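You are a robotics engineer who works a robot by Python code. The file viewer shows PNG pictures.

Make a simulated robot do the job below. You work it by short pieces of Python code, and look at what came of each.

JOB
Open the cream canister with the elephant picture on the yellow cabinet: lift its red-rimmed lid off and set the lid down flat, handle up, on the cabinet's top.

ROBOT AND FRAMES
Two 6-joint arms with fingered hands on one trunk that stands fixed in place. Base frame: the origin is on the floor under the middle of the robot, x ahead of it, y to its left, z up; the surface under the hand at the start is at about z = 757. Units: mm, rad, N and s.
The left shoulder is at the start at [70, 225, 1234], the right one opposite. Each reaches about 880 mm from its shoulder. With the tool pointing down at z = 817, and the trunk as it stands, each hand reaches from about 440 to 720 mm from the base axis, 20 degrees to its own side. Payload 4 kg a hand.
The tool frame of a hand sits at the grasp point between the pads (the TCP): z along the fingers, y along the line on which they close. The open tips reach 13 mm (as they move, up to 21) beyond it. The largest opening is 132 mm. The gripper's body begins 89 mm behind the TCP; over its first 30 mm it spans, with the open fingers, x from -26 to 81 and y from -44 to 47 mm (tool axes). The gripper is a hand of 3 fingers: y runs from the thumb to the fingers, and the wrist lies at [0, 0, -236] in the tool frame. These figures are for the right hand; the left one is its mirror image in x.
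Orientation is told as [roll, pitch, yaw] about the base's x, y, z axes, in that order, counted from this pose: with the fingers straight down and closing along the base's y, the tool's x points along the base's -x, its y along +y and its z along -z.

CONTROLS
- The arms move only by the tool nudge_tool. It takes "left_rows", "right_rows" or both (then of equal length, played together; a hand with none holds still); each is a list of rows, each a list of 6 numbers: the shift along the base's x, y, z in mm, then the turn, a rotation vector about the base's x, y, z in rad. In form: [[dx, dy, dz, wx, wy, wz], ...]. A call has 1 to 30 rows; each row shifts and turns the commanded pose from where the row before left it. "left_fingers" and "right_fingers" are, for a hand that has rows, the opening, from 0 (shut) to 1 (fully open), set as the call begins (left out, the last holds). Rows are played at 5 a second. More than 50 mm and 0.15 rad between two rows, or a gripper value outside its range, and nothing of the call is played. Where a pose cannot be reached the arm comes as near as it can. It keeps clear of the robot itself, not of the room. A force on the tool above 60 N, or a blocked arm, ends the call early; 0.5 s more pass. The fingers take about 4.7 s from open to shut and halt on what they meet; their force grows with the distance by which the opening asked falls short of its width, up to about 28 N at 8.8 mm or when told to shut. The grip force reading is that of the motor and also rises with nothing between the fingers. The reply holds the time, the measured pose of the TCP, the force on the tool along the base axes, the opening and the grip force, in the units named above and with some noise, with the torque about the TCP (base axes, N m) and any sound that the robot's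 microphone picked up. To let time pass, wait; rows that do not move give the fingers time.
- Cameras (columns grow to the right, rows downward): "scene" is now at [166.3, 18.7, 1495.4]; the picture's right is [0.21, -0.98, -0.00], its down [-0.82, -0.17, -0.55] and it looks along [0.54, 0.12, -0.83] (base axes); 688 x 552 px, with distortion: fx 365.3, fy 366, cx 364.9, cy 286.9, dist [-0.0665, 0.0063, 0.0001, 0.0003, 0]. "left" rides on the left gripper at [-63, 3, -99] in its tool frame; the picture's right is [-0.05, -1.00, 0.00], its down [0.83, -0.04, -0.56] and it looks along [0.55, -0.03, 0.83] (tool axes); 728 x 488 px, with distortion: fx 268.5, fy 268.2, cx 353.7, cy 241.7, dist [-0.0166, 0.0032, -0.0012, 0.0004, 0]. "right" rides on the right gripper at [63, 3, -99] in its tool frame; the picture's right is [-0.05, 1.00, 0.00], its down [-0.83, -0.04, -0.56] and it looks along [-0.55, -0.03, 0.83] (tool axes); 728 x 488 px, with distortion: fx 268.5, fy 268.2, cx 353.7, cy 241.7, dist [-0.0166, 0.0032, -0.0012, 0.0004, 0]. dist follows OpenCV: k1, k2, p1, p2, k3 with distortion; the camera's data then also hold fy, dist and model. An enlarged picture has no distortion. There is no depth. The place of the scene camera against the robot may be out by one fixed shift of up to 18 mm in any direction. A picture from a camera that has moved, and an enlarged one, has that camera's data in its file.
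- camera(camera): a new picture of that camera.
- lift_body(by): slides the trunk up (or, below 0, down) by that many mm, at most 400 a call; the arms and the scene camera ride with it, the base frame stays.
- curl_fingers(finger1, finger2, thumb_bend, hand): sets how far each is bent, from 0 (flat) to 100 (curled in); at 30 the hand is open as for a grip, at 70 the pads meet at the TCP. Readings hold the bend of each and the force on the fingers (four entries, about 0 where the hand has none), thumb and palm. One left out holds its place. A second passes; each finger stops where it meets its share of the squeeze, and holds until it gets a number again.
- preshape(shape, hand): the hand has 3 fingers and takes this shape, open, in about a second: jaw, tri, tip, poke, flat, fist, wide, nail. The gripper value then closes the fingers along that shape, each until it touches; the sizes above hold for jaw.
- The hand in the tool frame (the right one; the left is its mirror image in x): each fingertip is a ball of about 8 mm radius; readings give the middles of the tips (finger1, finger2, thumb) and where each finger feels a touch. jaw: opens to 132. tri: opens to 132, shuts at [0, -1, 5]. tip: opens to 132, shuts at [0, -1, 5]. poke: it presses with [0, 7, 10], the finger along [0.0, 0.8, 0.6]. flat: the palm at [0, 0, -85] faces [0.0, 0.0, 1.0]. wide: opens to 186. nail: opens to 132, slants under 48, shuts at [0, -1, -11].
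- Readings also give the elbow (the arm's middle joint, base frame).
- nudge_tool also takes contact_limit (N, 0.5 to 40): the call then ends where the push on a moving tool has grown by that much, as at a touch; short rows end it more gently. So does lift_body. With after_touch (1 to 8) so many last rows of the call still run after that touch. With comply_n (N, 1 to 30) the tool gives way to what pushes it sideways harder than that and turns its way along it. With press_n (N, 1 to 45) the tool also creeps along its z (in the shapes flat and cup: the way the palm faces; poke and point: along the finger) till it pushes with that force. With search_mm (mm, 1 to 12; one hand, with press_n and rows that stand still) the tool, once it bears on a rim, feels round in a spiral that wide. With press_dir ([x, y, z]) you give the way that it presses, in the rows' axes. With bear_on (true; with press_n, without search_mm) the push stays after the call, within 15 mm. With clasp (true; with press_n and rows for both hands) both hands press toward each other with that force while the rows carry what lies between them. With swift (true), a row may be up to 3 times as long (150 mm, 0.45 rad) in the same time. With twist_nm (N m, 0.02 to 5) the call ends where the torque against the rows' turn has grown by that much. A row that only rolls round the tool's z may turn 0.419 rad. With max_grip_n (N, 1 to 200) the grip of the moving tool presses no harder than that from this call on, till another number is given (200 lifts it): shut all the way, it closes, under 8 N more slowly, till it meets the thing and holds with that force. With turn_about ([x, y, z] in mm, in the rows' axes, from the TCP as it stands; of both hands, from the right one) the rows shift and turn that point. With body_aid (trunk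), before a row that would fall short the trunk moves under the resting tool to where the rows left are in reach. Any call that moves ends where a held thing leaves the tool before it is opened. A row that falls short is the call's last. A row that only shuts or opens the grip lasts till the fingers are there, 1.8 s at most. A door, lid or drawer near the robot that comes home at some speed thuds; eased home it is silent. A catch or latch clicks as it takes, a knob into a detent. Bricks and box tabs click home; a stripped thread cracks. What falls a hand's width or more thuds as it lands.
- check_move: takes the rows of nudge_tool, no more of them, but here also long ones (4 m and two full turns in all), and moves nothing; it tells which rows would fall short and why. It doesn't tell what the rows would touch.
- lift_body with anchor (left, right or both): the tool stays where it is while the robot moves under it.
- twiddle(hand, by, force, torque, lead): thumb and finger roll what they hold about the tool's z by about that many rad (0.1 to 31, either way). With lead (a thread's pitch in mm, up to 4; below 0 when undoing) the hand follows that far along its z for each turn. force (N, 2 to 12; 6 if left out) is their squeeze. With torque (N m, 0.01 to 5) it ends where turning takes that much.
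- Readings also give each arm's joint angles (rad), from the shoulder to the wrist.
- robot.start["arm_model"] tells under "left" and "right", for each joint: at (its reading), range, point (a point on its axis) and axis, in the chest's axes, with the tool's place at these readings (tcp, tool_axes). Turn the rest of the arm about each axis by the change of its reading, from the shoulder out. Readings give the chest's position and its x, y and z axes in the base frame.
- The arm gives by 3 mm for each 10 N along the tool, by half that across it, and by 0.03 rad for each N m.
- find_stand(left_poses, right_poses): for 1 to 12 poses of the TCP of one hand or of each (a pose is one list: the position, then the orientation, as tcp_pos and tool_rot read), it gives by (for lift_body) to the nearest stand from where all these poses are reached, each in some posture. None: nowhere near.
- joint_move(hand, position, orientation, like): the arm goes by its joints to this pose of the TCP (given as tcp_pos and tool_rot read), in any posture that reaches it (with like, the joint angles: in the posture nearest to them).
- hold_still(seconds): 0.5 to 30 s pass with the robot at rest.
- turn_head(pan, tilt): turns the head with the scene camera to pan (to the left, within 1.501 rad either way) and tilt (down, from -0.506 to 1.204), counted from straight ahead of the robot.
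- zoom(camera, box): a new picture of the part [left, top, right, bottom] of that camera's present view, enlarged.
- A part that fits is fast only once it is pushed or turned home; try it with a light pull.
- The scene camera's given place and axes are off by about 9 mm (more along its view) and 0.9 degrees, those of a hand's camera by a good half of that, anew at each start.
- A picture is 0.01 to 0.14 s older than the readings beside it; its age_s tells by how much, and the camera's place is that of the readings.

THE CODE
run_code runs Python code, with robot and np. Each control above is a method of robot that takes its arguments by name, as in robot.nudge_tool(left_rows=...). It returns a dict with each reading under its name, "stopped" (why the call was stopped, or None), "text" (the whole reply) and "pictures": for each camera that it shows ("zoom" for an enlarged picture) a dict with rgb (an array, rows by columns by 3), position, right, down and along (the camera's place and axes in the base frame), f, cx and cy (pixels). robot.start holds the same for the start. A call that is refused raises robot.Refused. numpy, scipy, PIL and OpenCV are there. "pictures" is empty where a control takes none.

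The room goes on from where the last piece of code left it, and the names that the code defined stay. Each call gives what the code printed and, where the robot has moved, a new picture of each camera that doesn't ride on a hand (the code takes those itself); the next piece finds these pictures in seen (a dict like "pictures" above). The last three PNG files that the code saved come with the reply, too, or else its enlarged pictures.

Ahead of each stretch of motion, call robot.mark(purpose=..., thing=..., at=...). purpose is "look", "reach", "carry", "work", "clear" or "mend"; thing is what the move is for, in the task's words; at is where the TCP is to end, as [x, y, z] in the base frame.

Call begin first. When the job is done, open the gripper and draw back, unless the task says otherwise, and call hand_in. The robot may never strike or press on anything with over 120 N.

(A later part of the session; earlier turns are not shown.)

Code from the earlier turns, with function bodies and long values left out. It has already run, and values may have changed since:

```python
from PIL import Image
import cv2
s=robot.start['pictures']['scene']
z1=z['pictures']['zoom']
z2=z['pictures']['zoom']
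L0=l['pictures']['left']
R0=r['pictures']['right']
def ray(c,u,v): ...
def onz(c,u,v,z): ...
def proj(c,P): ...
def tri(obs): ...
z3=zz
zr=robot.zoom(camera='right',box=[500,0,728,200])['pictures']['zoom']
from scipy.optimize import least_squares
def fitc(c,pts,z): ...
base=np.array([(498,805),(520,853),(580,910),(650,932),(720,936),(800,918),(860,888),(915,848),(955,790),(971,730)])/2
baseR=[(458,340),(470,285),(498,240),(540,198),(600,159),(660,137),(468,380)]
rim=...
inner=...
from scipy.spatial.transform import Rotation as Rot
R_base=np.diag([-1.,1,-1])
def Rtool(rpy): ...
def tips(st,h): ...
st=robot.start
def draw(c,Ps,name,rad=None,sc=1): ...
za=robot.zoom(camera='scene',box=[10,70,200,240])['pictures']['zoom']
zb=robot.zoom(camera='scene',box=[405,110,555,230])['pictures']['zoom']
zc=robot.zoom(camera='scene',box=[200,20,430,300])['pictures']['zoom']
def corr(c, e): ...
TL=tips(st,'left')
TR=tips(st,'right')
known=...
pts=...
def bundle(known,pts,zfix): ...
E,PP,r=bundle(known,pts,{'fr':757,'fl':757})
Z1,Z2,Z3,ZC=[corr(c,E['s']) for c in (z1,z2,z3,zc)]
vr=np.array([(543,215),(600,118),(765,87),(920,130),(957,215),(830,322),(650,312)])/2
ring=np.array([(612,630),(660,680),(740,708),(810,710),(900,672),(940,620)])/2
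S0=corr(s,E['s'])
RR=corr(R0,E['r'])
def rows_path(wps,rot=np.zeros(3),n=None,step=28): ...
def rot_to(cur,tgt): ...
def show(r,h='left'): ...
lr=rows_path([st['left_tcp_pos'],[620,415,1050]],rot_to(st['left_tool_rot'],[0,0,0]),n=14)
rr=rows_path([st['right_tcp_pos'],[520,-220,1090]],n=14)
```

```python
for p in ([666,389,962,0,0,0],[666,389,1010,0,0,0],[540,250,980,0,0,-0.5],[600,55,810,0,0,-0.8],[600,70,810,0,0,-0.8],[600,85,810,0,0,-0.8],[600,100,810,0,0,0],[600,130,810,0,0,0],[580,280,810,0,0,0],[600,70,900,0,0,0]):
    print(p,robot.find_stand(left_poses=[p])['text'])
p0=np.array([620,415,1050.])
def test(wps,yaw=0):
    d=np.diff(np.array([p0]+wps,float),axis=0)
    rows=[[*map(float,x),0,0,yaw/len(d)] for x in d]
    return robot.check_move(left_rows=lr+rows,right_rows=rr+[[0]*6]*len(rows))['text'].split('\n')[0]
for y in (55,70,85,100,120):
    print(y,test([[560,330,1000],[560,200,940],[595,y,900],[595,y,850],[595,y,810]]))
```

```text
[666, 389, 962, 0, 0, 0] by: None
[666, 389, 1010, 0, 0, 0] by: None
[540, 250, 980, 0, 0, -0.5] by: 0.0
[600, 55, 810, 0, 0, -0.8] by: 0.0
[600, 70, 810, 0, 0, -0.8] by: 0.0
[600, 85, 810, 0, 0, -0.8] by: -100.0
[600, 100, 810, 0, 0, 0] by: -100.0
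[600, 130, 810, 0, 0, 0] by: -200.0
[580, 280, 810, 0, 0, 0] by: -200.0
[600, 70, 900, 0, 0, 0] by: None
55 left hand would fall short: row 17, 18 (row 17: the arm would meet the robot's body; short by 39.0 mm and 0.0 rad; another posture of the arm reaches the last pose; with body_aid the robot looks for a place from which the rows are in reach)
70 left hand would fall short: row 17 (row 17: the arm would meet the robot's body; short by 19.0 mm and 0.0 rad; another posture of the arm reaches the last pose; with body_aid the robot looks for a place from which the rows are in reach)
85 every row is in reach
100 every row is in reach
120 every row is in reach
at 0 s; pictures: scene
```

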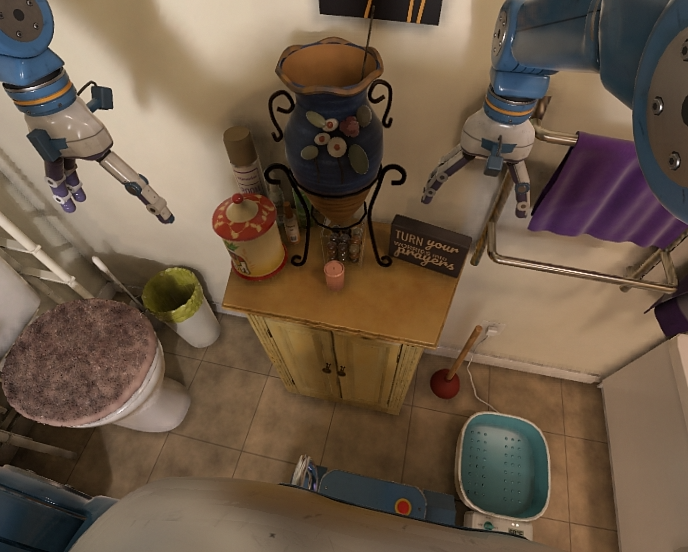

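```python
AM=st['arm_model']
def fk(q,h='left',state=None,dz=0):
    state=state or st
    m=AM[h];C=np.array(state['chest axes']).T;c0=np.array(state['chest position'])+[0,0,dz]
    R=np.eye(3);t=np.zeros(3);P=[]
    for i in range(7):
        a=np.array(m['axis'][i]);p=np.array(m['point'][i])
        P.append(c0+C@(R@p+t))
        if np.linalg.norm(a)<.5: continue
        Ri=Rot.from_rotvec(a/np.linalg.norm(a)*(q[i]-m['at'][i])).as_matrix()
        t=t+R@(p-Ri@p);R=R@Ri
    return c0+C@(R@np.array(m['tcp'])+t),C@R@np.array(m['tool_axes']).T,np.array(P)
def ik(pos,rpy,q0,h='left',dz=0,state=None):
    Rt=Rtool(rpy)
    def f(q):
        p,R,_=fk(q,h,state,dz)
        return np.r_[p-pos,300*Rot.from_matrix(R@Rt.T).as_rotvec(),q[2]]
    r=least_squares(f,q0);return r.x,np.linalg.norm(r.fun)
q=np.array(st['left_joint angles']);print(fk(q))
for dz in (0,-100,60):
  q=np.array(st['left_joint angles'])
  for p in ([620,415,1050],[666,389,1000],[666,389,962],[560,330,1000],[560,200,940],[595,60,900],[595,60,850],[595,60,810],[610,60,810],[610,70,830]):
    q,e=ik(np.array(p),[0,0,0],q,dz=dz);P=fk(q,dz=dz)[2];print(dz,p,q,round(e,1),P[3].round(),P[5].round())
```

```text
(array([ 432.151,  426.447, 1139.602]), array([[-0.999,  0.01 , -0.031],
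       [ 0.01 ,  1.   ,  0.008],
       [ 0.031,  0.008, -0.999]]), array([[  69.532,  154.796, 1233.771],
       [  69.539,  224.796, 1233.757],
       [  79.245,  294.266, 1300.411],
       [ 131.414,  456.392, 1451.596],
       [ 236.716,  460.479, 1440.356],
       [ 439.496,  424.471, 1375.802],
       [ 437.738,  424.866, 1320.826]]))
0 [620, 415, 1050] [ 2.216  0.384 -0.     1.044 -0.249 -1.149  1.363] 0.0 [ 326.  346. 1390.] [ 620.  415. 1286.]
0 [666, 389, 1000] [ 1.955  0.288  0.     0.737 -0.114 -1.206  1.344] 0.0 [ 367.  316. 1322.] [ 666.  389. 1236.]
0 [666, 389, 962] [ 1.885  0.287  0.     0.725 -0.096 -1.15   1.337] 0.0 [ 373.  316. 1301.] [ 666.  389. 1198.]
0 [560, 330, 1000] [ 2.36   0.294  0.     1.538 -0.285 -0.82   1.558] 0.0 [ 308.  318. 1432.] [ 560.  330. 1236.]
0 [560, 200, 940] [ 2.235 -0.07   0.     1.574  0.071 -0.661  1.571] 0.0 [ 341.  202. 1408.] [ 560.  200. 1176.]
0 [595, 60, 900] [ 2.024 -0.366  0.     1.218  0.222 -0.792  1.746] 0.0 [ 353.  109. 1339.] [ 595.   60. 1136.]
0 [595, 60, 850] [ 1.895 -0.35  -0.     1.147  0.163 -0.736  1.782] 0.0 [ 366.  114. 1302.] [ 595.   60. 1086.]
0 [595, 60, 810] [ 1.782 -0.334 -0.     1.066  0.106 -0.707  1.818] 0.0 [ 374.  119. 1268.] [ 595.   60. 1046.]
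0 [610, 60, 810] [ 1.734 -0.317  0.     0.96   0.073 -0.767  1.831] 0.0 [ 377.  124. 1254.] [ 610.   60. 1046.]
0 [610, 70, 830] [ 1.801 -0.307  0.     1.029  0.1   -0.764  1.798] 0.0 [ 376.  127. 1275.] [ 610.   70. 1066.]
-100 [620, 415, 1050] [ 2.315  0.358  0.     0.903 -0.244 -1.385  1.348] 0.0 [ 312.  338. 1316.] [ 620.  415. 1286.]
-100 [666, 389, 1000] [ 2.065  0.279 -0.     0.63  -0.132 -1.42   1.344] 0.0 [ 357.  314. 1254.] [ 666.  389. 1236.]
-100 [666, 389, 962] [ 2.038  0.284 -0.     0.697 -0.131 -1.326  1.347] 0.0 [ 359.  315. 1246.] [ 666.  389. 1198.]
-100 [560, 330, 1000] [ 2.533  0.281 -0.     1.486 -0.266 -1.044  1.544] 0.0 [ 271.  314. 1371.] [ 560.  330. 1236.]
-100 [560, 200, 940] [ 2.442 -0.071  0.     1.581  0.072 -0.861  1.57 ] 0.0 [ 300.  202. 1360.] [ 560.  200. 1176.]
-100 [595, 60, 900] [ 2.241 -0.379 -0.     1.271  0.286 -0.954  1.705] 0.0 [ 323.  105. 1296.] [ 595.   60. 1136.]
-100 [595, 60, 850] [ 2.139 -0.376 -0.     1.259  0.263 -0.866  1.72 ] 0.0 [ 338.  106. 1270.] [ 595.   60. 1086.]
-100 [595, 60, 810] [ 2.048 -0.368  0.     1.229  0.231 -0.805  1.739] 0.0 [ 351.  109. 1245.] [ 595.   60. 1046.]
-100 [610, 60, 810] [ 2.002 -0.348 -0.     1.136  0.19  -0.852  1.763] 0.0 [ 358.  115. 1233.] [ 610.   60. 1046.]
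-100 [610, 70, 830] [ 2.054 -0.333 -0.     1.173  0.201 -0.868  1.738] 0.0 [ 353.  119. 1249.] [ 610.   70. 1066.]
60 [620, 415, 1050] [ 2.117  0.387  0.     1.061 -0.23  -1.035  1.355] 0.0 [ 340.  347. 1423.] [ 620.  415. 1286.]
60 [666, 389, 1000] [ 1.838  0.285 -0.     0.706 -0.083 -1.124  1.331] 0.0 [ 376.  316. 1347.] [ 666.  389. 1236.]
60 [666, 389, 962] [ 1.744  0.28  -0.     0.646 -0.054 -1.093  1.32 ] 0.0 [ 380.  314. 1318.] [ 666.  389. 1198.]
60 [560, 330, 1000] [ 2.229  0.29  -0.     1.522 -0.273 -0.706  1.549] 0.0 [ 332.  317. 1459.] [ 560.  330. 1236.]
60 [560, 200, 940] [ 2.091 -0.067 -0.     1.522  0.062 -0.569  1.577] 0.0 [ 364.  203. 1428.] [ 560.  200. 1176.]
60 [595, 60, 900] [ 1.867 -0.346  0.     1.129  0.15  -0.727  1.791] 0.0 [ 368.  115. 1354.] [ 595.   60. 1136.]
60 [595, 60, 850] [ 1.721 -0.325  0.     1.015  0.074 -0.7    1.836] 0.0 [ 376.  122. 1310.] [ 595.   60. 1086.]
60 [595, 60, 810] [ 1.59  -0.306  0.     0.888  0.009 -0.701  1.871] 0.0 [ 378.  128. 1269.] [ 595.   60. 1046.]
60 [610, 60, 810] [ 1.532 -0.291 -0.     0.757 -0.016 -0.776  1.873] 0.0 [ 377.  132. 1252.] [ 610.   60. 1046.]
60 [610, 70, 830] [ 1.616 -0.284  0.     0.862  0.018 -0.752  1.841] 0.0 [ 380.  134. 1278.] [ 610.   70. 1066.]
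at 0 s; pictures: none, as the robot has not moved
```

```python
robot.mark(purpose='reach',thing="knob of the canister's red-rimmed lid",at=[666,389,962])
lr=rows_path([st['left_tcp_pos'],[632,408,1048]],rot_to(st['left_tool_rot'],[0,0,0]),n=14)
rr=rows_path([st['right_tcp_pos'],[530,-220,1085]],n=14)
r=robot.nudge_tool(left_rows=lr,right_rows=rr,left_fingers=0.38)
show(r);print(r['right_tcp_pos'],r['chest position'],r['chest axes'])
L1=robot.camera(camera='left')['pictures']['left'];r1=r
draw(L1,[[666,389,958],*tips(r,'left')],'l1.png',sc=2)
```

```text
t 4.0 stopped None
  left_tcp_pos [631.6, 407.9, 1047.7]
  left_tool_rot [-0.003, 0.003, 0.001]
  left_ft_force [-0.1, -0.4, 0.6]
  left_torque [-0.03, 0.01, -0.01]
  left_finger_gap 50.6
  left_grasp_force 0.0
  left_shape jaw
  left_bend [55.0, 55.0, 55.0]
  left_finger forces [0.0, 0.0, 0.1, 0.0, 0.1, 0.0]
  left_fingertips [[-12.3, 32.5, 5.1], [11.9, 33.5, 5.4], [-0.2, -34.0, 4.1]]
  left_joint angles [2.293, 0.393, 0.0, 1.15, -0.279, -1.103, 1.393]
  left_elbow [314.5, 349.2, 1405.2]
[526.9, -221.1, 1084.5] [23.7, -0.2, 1233.4] [[0.9998, -0.0001, -0.0193], [0.0001, 1.0, 0.0], [0.0193, 0.0, 0.9998]]
at 4 s; pictures: scene, l1.png
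```

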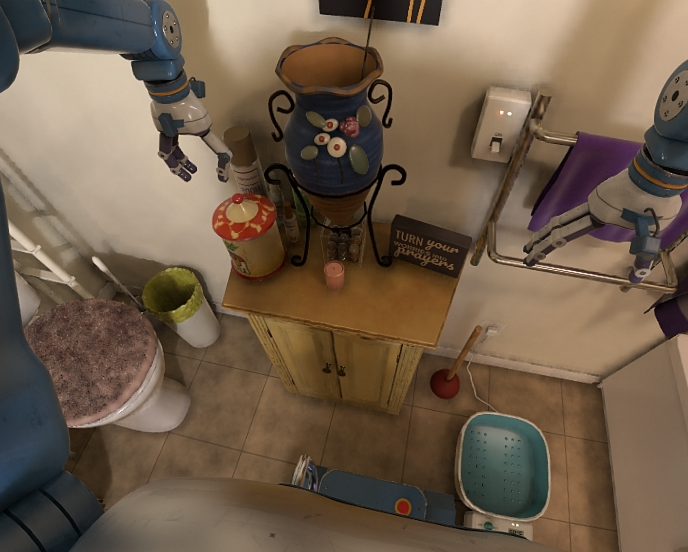

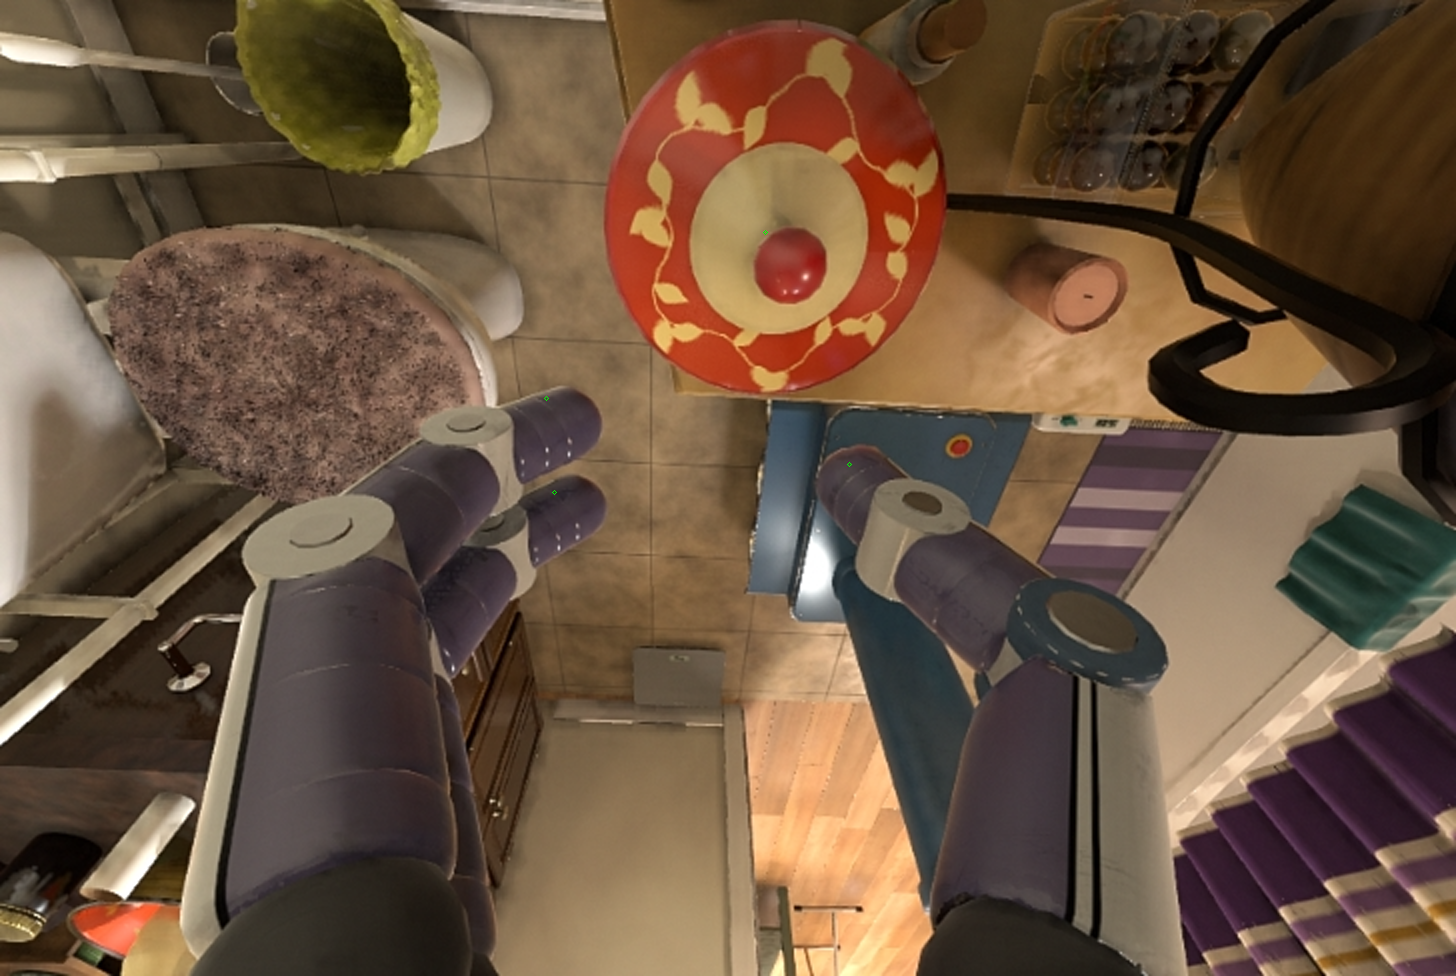

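```python
zl=robot.zoom(camera='left',box=[290,0,490,205])['pictures']['zoom']
draw(zl,[],'zl.png',sc=2)
print(proj(L1,[666,389,958])*2)
zd=robot.zoom(camera='scene',box=[140,100,300,250])['pictures']['zoom']
draw(corr(zd,E['s']),tips(r1,'left'),'zd.png',8,2)
print(tri([(Z3,507/2,303/2),(corr(L1,E['l']),790/2,265/2)]))
print(tri([(Z3,507/2,303/2),(L1,790/2,265/2)]))
print('curl end',tri([(Z1,908/2,113/2),(L1,1245/2,338/2)]))
print('curl outer',tri([(Z1,775/2,55/2),(L1,1155/2,385/2)]))
```

```text
[[764.22  231.115]]
(array([658.414, 380.519, 967.517]), [np.float64(1.3605333165884153), np.float64(1.3605333165885238)])
(array([657.783, 381.168, 967.597]), [np.float64(0.4633630875920495), np.float64(0.4633630875922038)])
curl end (array([ 659.79 ,  280.435, 1024.637]), [np.float64(0.7718177996981661), np.float64(0.7718177996981216)])
curl outer (array([ 653.861,  307.58 , 1039.387]), [np.float64(2.664236915845023), np.float64(2.6642369158450223)])
at 4 s; pictures: zl.png, zd.png
```

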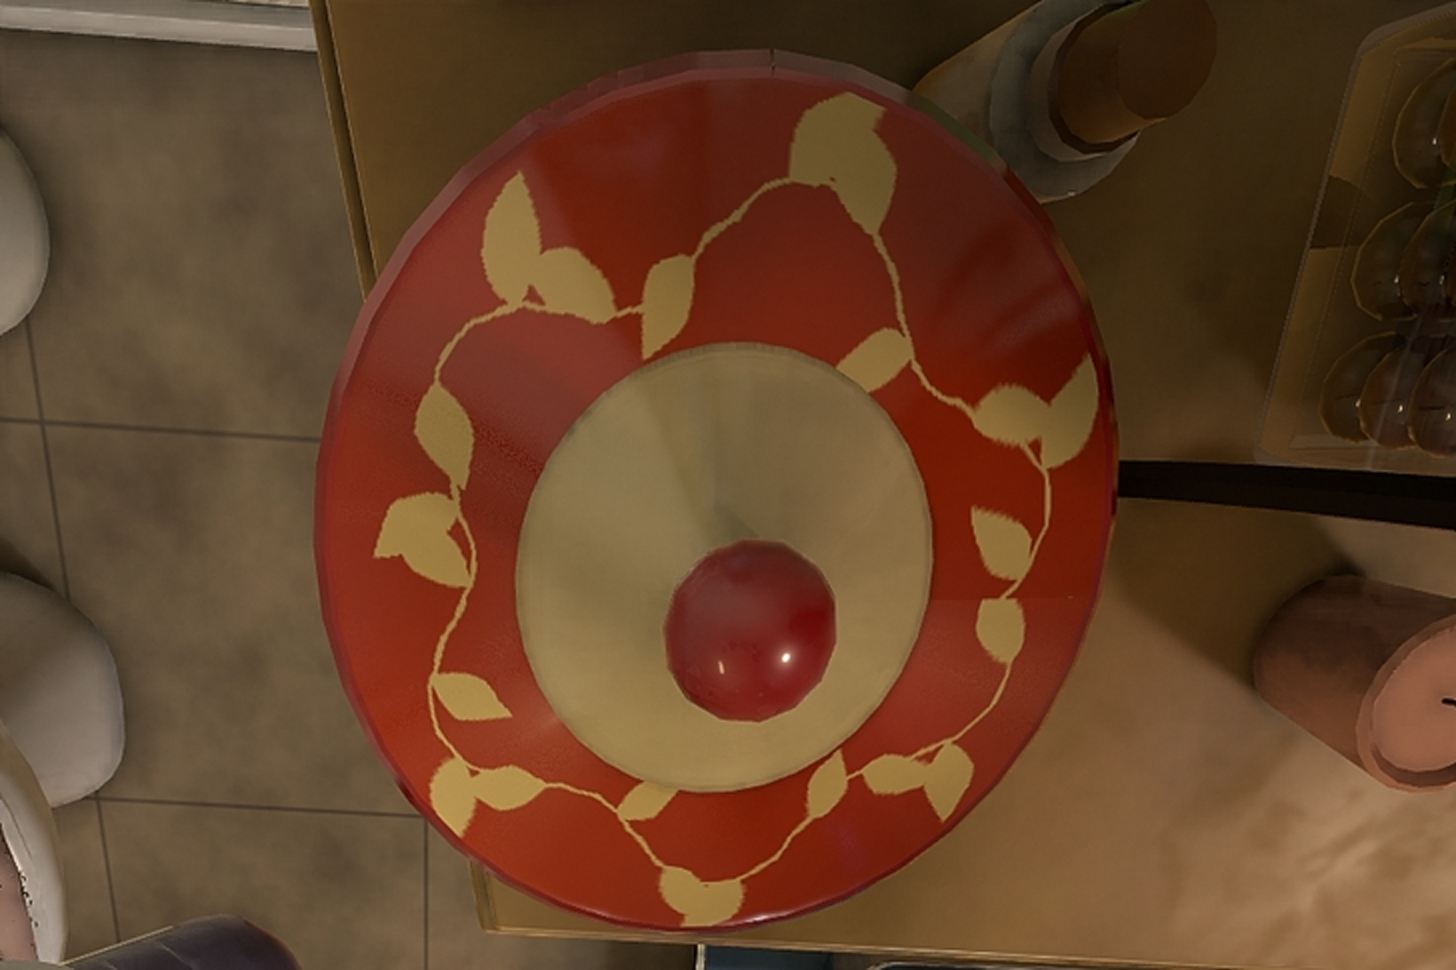

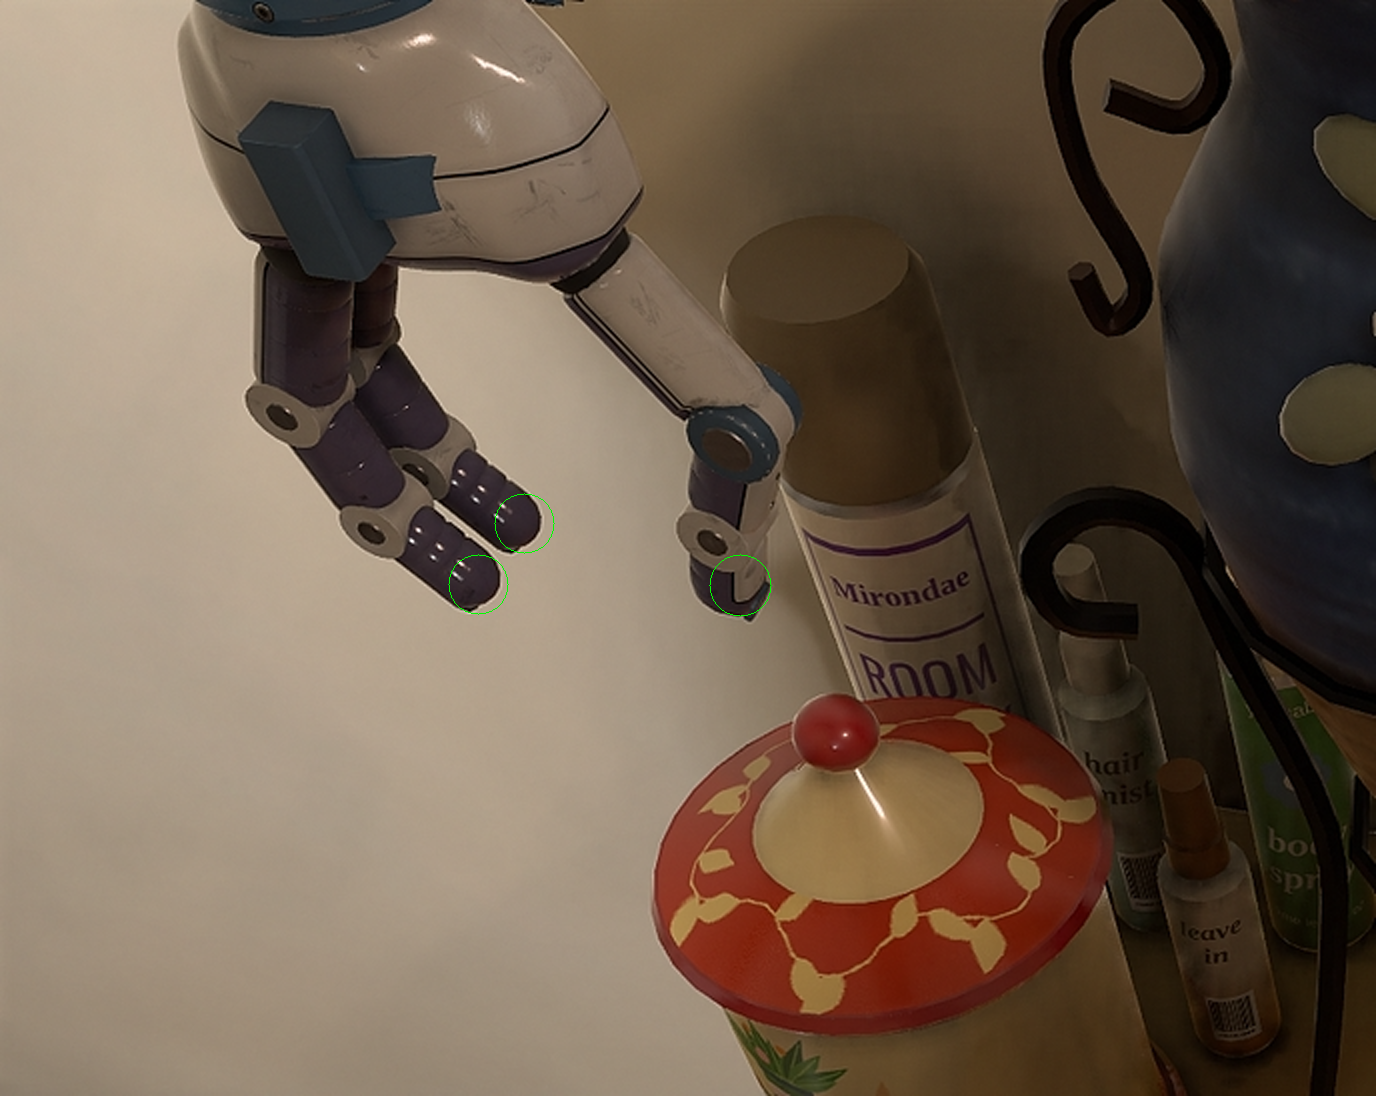

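```python
zf=robot.zoom(camera='left',box=[200,160,500,340])['pictures']['zoom']
draw(zf,tips(r1,'left'),'zf.png',8,2)
draw(L0,tips(st,'left'),'l0b.png',8,2)
zg=robot.zoom(camera='left',box=[450,60,728,260])['pictures']['zoom']
draw(zg,[],'zg.png',8,2)
```

```text
at 4 s; pictures: zf.png, l0b.png, zg.png
```

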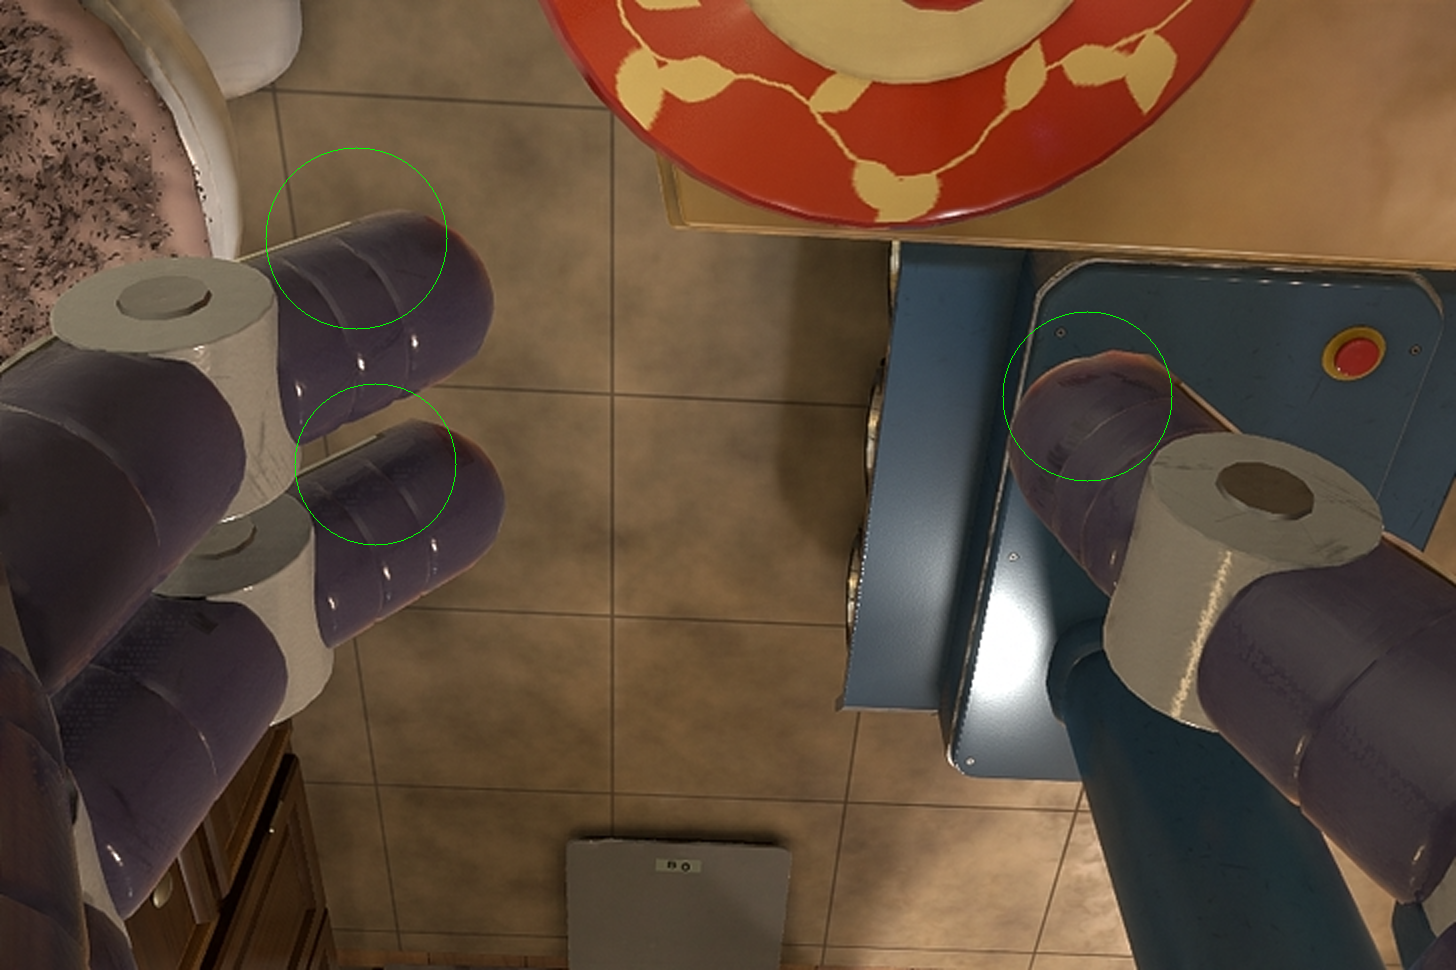

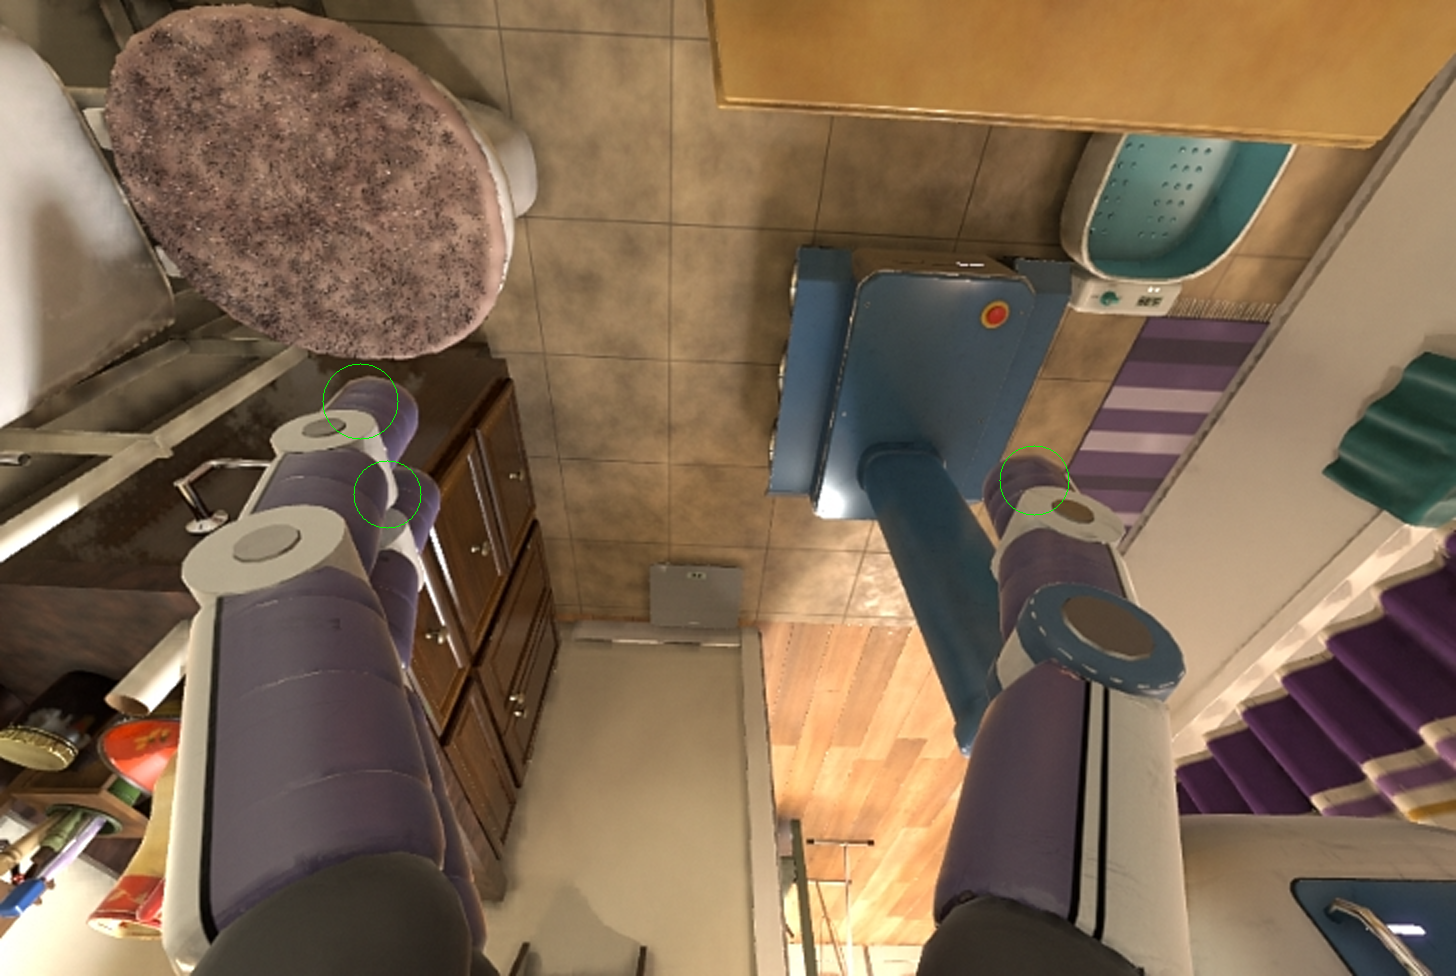

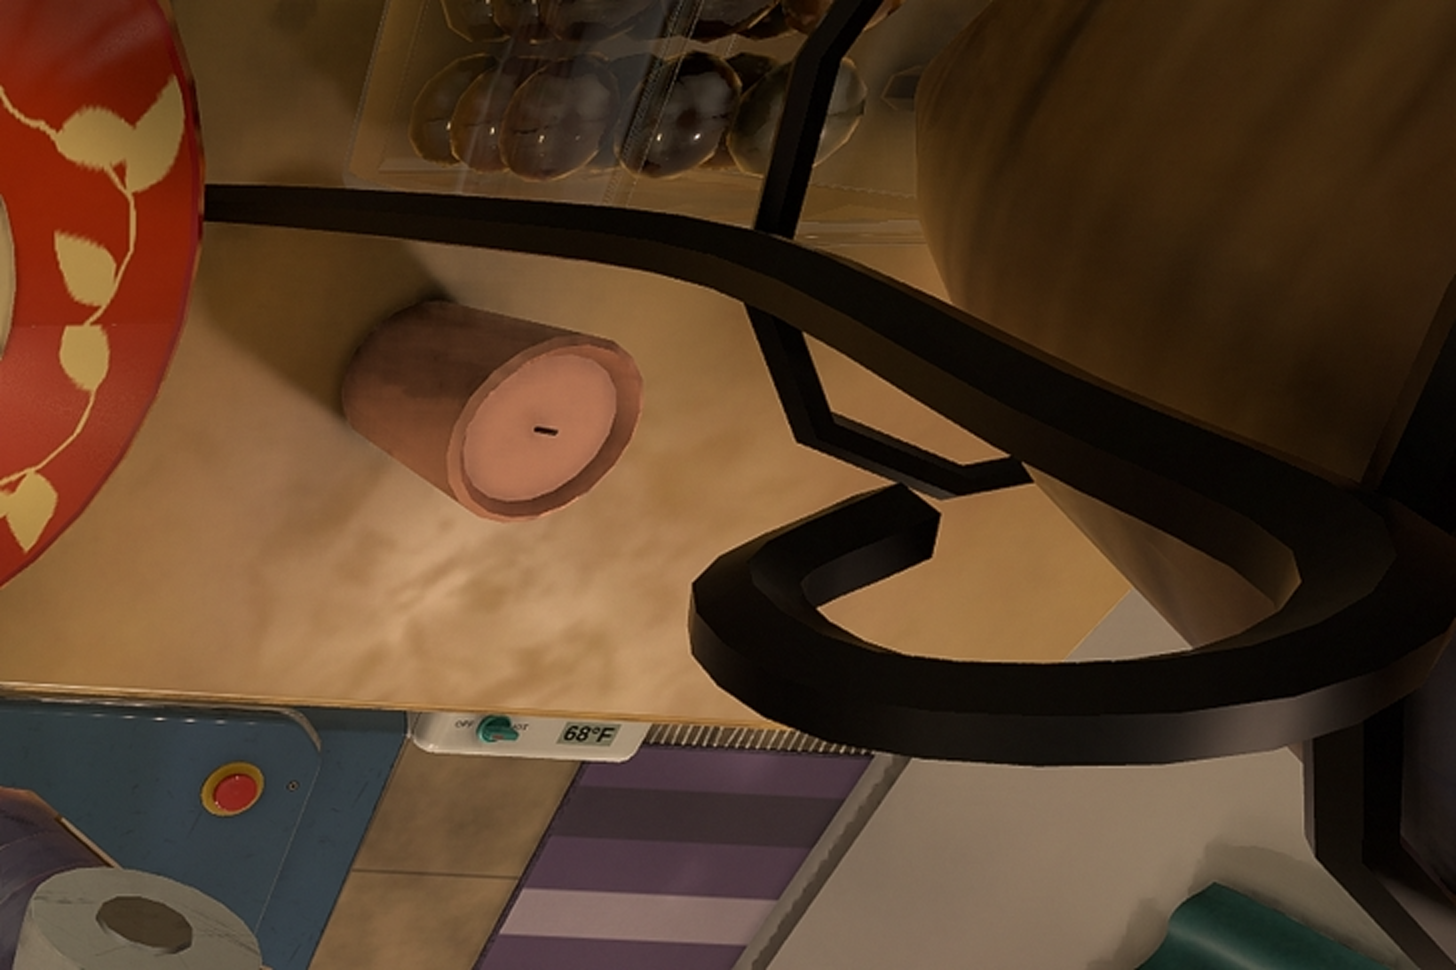

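```python
h=lambda u,v:(u/2-.25,v/2-.25)
hand=[('s',za,st,'left',0,h(578,826)),('s',za,st,'left',1,h(513,889)),('s',za,st,'left',2,h(1120,963)),('s',zb,st,'right',0,h(200,828)),('s',zb,st,'right',2,h(1028,943)),
('s',zd,r1,'left',0,h(511,520)),('s',zd,r1,'left',1,h(470,579)),('s',zd,r1,'left',2,h(723,586)),
('l',zf,r1,'left',0,h(405,298)),('l',zf,r1,'left',1,h(424,497)),('l',zf,r1,'left',2,h(1097,435)),
('l',L0,st,'left',0,h(380,414)),('l',L0,st,'left',1,h(405,503)),('l',L0,st,'left',2,h(1020,490))]
pts={'fr':[('s',z2,(553,513)),('r',R0,(343,24)),('l',L0,(690,69))],
 'fl':[('s',z2,(68,424)),('l',L0,(359,50)),('l',zl,h(484,926))],
 'wick':[('s',z2,(322,339)),('r',zr,(321,266)),('l',zg,h(555,432))],
 'seam':[('s',z1,h(909,838)),('r',zr,(508,244))],
 'knob':[('s',z3,h(507,303)),('l',zl,h(751,631)),('s',zd,h(836,732))],
 'leafA':[('s',z3,h(829,817)),('l',zl,h(944,822))],
 'leafB':[('s',z3,h(170,758)),('l',zl,h(461,836))],
 'leafC':[('s',z3,h(880,478)),('l',zl,h(972,509))],
 'leafD':[('s',z3,h(289,584)),('l',zl,h(511,716))],
 'leafE':[('s',z3,h(212,474)),('l',zl,h(374,557))],
 'leafF':[('s',z3,h(1058,437)),('l',zl,h(1088,355))],
 'leafG':[('s',z3,h(675,646)),('l',zl,h(841,750))],
 'curlend':[('s',zd,h(1138,622)),('l',zg,h(922,522))],
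 'curlout':[('s',zd,h(1030,590)),('l',zg,h(692,615))]}
def bundle2(hand,pts,zfix):
    names=list(pts)
    P0=np.concatenate([tri([(c,*p) for k,c,p in pts[n]])[0] for n in names])
    def res(x):
        E=dict(s=x[:6],l=x[6:12],r=x[12:18]);out=[]
        out+=list(x[:3]/[8,8,10])+list(x[3:6]/0.01)+list(x[18:20]/2)
        for k in 'lr': out+=list(E[k][:3]/3)+list(E[k][3:]/0.0055)
        for k,c,S,hh,i,p in hand:
            t=np.array(S[hh+'_fingertips'][i]);t[0]=round(t[0]/12)*12;t[1]-=np.sign(t[1])*x[18];t[2]+=x[19]
            P=np.array(S[hh+'_tcp_pos'])+Rtool(S[hh+'_tool_rot'])@t
            o,w=ray(corr(c,E[k]),*p); out+=list(np.cross(P-o,w)/(1.3 if k=='s' else .9))
        for i,n in enumerate(names):
            P=x[20+3*i:23+3*i]
            for k,c,p in pts[n]:
                o,w=ray(corr(c,E[k]),*p); out+=list(np.cross(P-o,w)/(0.3+0.0015*np.linalg.norm(P-o))/(4 if 'curl' in n else 1))
            if n in zfix: out.append((P[2]-zfix[n])/3)
        return np.array(out)
    r=least_squares(res,np.concatenate([np.zeros(20),P0]),x_scale=np.r_[np.tile([1,1,1,.001,.001,.001],3),1,1,np.ones(len(P0))],max_nfev=10)
    x=r.x
    return dict(s=x[:6],l=x[6:12],r=x[12:18],t=x[18:20]),{n:x[20+3*i:23+3*i] for i,n in enumerate(names)},r
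E,PP,rs=bundle2(hand,pts,{'fr':757,'fl':757});print(E,rs.cost)
for n in PP: print(n,PP[n])
Z1,Z2,Z3,ZC,ZD,ZA=[corr(c,E['s']) for c in (z1,z2,z3,zc,zd,za)]
print('base',fitc(Z1,base,757),fitc(corr(zr,E['r']),baseR,757))
for z in (915,920,925,930,935): print(z,fitc(Z3,rim,z),fitc(Z3,inner,z))
def totool(c,S):
    R=Rtool(S['left_tool_rot']);d=dict(c);d['position']=R.T@(c['position']-np.array(S['left_tcp_pos']))
    for k in('right','down','along'):d[k]=R.T@c[k]
    return d
def onx(c,u,v,x):
    o,w=ray(c,u,v); return o+w*(x-o[0])/w[0]
LT=totool(corr(L1,E['l']),r1);DT=totool(ZD,r1);AT=totool(ZA,st)
print('thumb knuckle',onx(LT,*h(1090,620),-11),onx(LT,*h(1165,650),-10),onx(DT,*h(728,450),11))
print('thumb distal',onx(LT,*h(922,500),-10),onx(DT,*h(711,543),10))
print('finger knuckle',onx(LT,*h(320,530),-22),onx(DT,*h(282,416),22))
print('finger distal',onx(LT,*h(465,425),-22),onx(DT,*h(370,533),22))
for a,b in (((192,433),(239,137)),((327,596),(309,275)),((388,603),(363,280)),((253,392),(272,102))):
    print('box',tri([(AT,*h(*a)),(DT,*h(*b))]))
```

```text
{'s': array([-5.095,  0.521, 12.537, -0.007,  0.019, -0.002]), 'l': array([-2.876, -2.147, -5.84 ,  0.   ,  0.007,  0.004]), 'r': array([-4.336,  1.271,  5.253, -0.006, -0.006, -0.007]), 't': array([ 0.666, -1.195])} 23.66524238678226
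fr [519.609 -72.27  758.252]
fl [520.989 423.991 754.872]
wick [627.648 178.631 830.61 ]
seam [635.441 317.651 775.081]
knob [661.785 381.324 964.836]
leafA [620.318 331.732 917.875]
leafB [612.477 423.834 917.132]
leafC [674.652 342.159 927.264]
leafD [638.274 414.817 927.136]
leafE [661.425 438.66  920.78 ]
leafF [696.241 325.846 917.371]
leafG [636.176 356.882 929.758]
curlend [ 663.542  278.778 1023.744]
curlout [ 656.459  305.803 1033.69 ]
base (array([669.582, 387.233,  70.701]), np.float64(0.7882663985240725)) (array([664.014, 394.597,  71.081]), np.float64(1.0812076065713683))
915 (array([663.64 , 382.423,  67.1  ]), np.float64(0.5794868355799423)) (array([674.903, 390.819,  35.129]), np.float64(0.33966131660402965))
920 (array([659.322, 379.286,  66.511]), np.float64(0.5744007184043909)) (array([670.485, 387.609,  34.821]), np.float64(0.3366801319812254))
925 (array([655.003, 376.15 ,  65.922]), np.float64(0.5693146014462087)) (array([666.068, 384.398,  34.512]), np.float64(0.33369894734681793))
930 (array([650.684, 373.013,  65.333]), np.float64(0.5642284841856906)) (array([661.65 , 381.188,  34.204]), np.float64(0.3307177628198801))
935 (array([646.365, 369.877,  64.744]), np.float64(0.559142367007496)) (array([657.233, 377.978,  33.896]), np.float64(0.3277365780804331))
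thumb knuckle [-11.    -54.038 -50.191] [-10.    -62.672 -54.46 ] [ 11.    -55.722 -49.182]
thumb distal [-10.    -40.177 -19.968] [ 10.    -40.497 -18.849]
finger knuckle [-22.     50.007 -49.602] [ 22.     52.316 -49.618]
finger distal [-22.     42.59  -20.356] [ 22.     45.204 -16.799]
box (array([  40.651,    7.76 , -136.061]), [np.float64(0.20898544179109077), np.float64(0.20898544179107706)])
box (array([  40.488,    7.877, -104.841]), [np.float64(0.19821776102035513), np.float64(0.19821776102038946)])
box (array([  40.275,   -4.742, -105.361]), [np.float64(0.15715588021827176), np.float64(0.15715588021817767)])
box (array([  27.119,    8.095, -135.768]), [np.float64(0.13705295281114424), np.float64(0.13705295281108032)])
at 4 s; pictures: none, as the robot has not moved
```

```python
K=PP['knob'];yaw=0.9
G=K-Rtool([0,0,yaw])@np.array([0,1.5,0.5]);print(G)
robot.mark(purpose='reach',thing="knob of the canister's red-rimmed lid",at=[float(x) for x in G])
p=np.array(r1['left_tcp_pos'])
lr=rows_path([p,G+[-9,8,52],G+[0,0,25]],rot_to([0,0,0],[0,0,yaw]),n=10)
c=robot.check_move(left_rows=lr+[[0,0,-25,0,0,0]])['text'];print(c)
if c.startswith('every row'):
    r=robot.nudge_tool(left_rows=lr,left_fingers=0.33);show(r);r2=r
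    L2=robot.camera(camera='left')['pictures']['left']
    zl2=robot.zoom(camera='left',box=[200,20,500,300])['pictures']['zoom']
    zd2=robot.zoom(camera='scene',box=[175,115,305,245])['pictures']['zoom']
    draw(L2,[],'l2.png',sc=2)
    draw(corr(zl2,E['l']),[K,*tips(r,'left')],'zl2.png',8,2)
    draw(corr(zd2,E['s']),[K,*tips(r,'left')],'zd2.png',8,2)
```

```text
[662.96  380.392 965.336]
every row is in reach
left fingertips at the last pose, as now bent (base frame): [[643.0, 410.0, 961.0], [629.0, 392.0, 960.0], [688.0, 359.0, 961.0]]
t 6.2 stopped None
  left_tcp_pos [662.0, 379.8, 989.6]
  left_tool_rot [0.008, 0.002, 0.895]
  left_ft_force [-0.6, -0.5, 0.0]
  left_torque [-0.04, -0.01, -0.03]
  left_finger_gap 42.9
  left_grasp_force 0.0
  left_shape jaw
  left_bend [57.0, 57.0, 57.0]
  left_finger forces [0.0, 0.0, 0.0, 0.1, 0.1, 0.0]
  left_fingertips [[-11.9, 30.1, 5.3], [12.2, 29.7, 5.3], [-0.3, -30.5, 3.6]]
  left_joint angles [2.098, 0.3, 0.0, 1.004, -0.171, -1.068, 2.285]
  left_elbow [351.1, 321.5, 1361.9]
at 6 s; pictures: scene, l2.png, zl2.png, zd2.png
```

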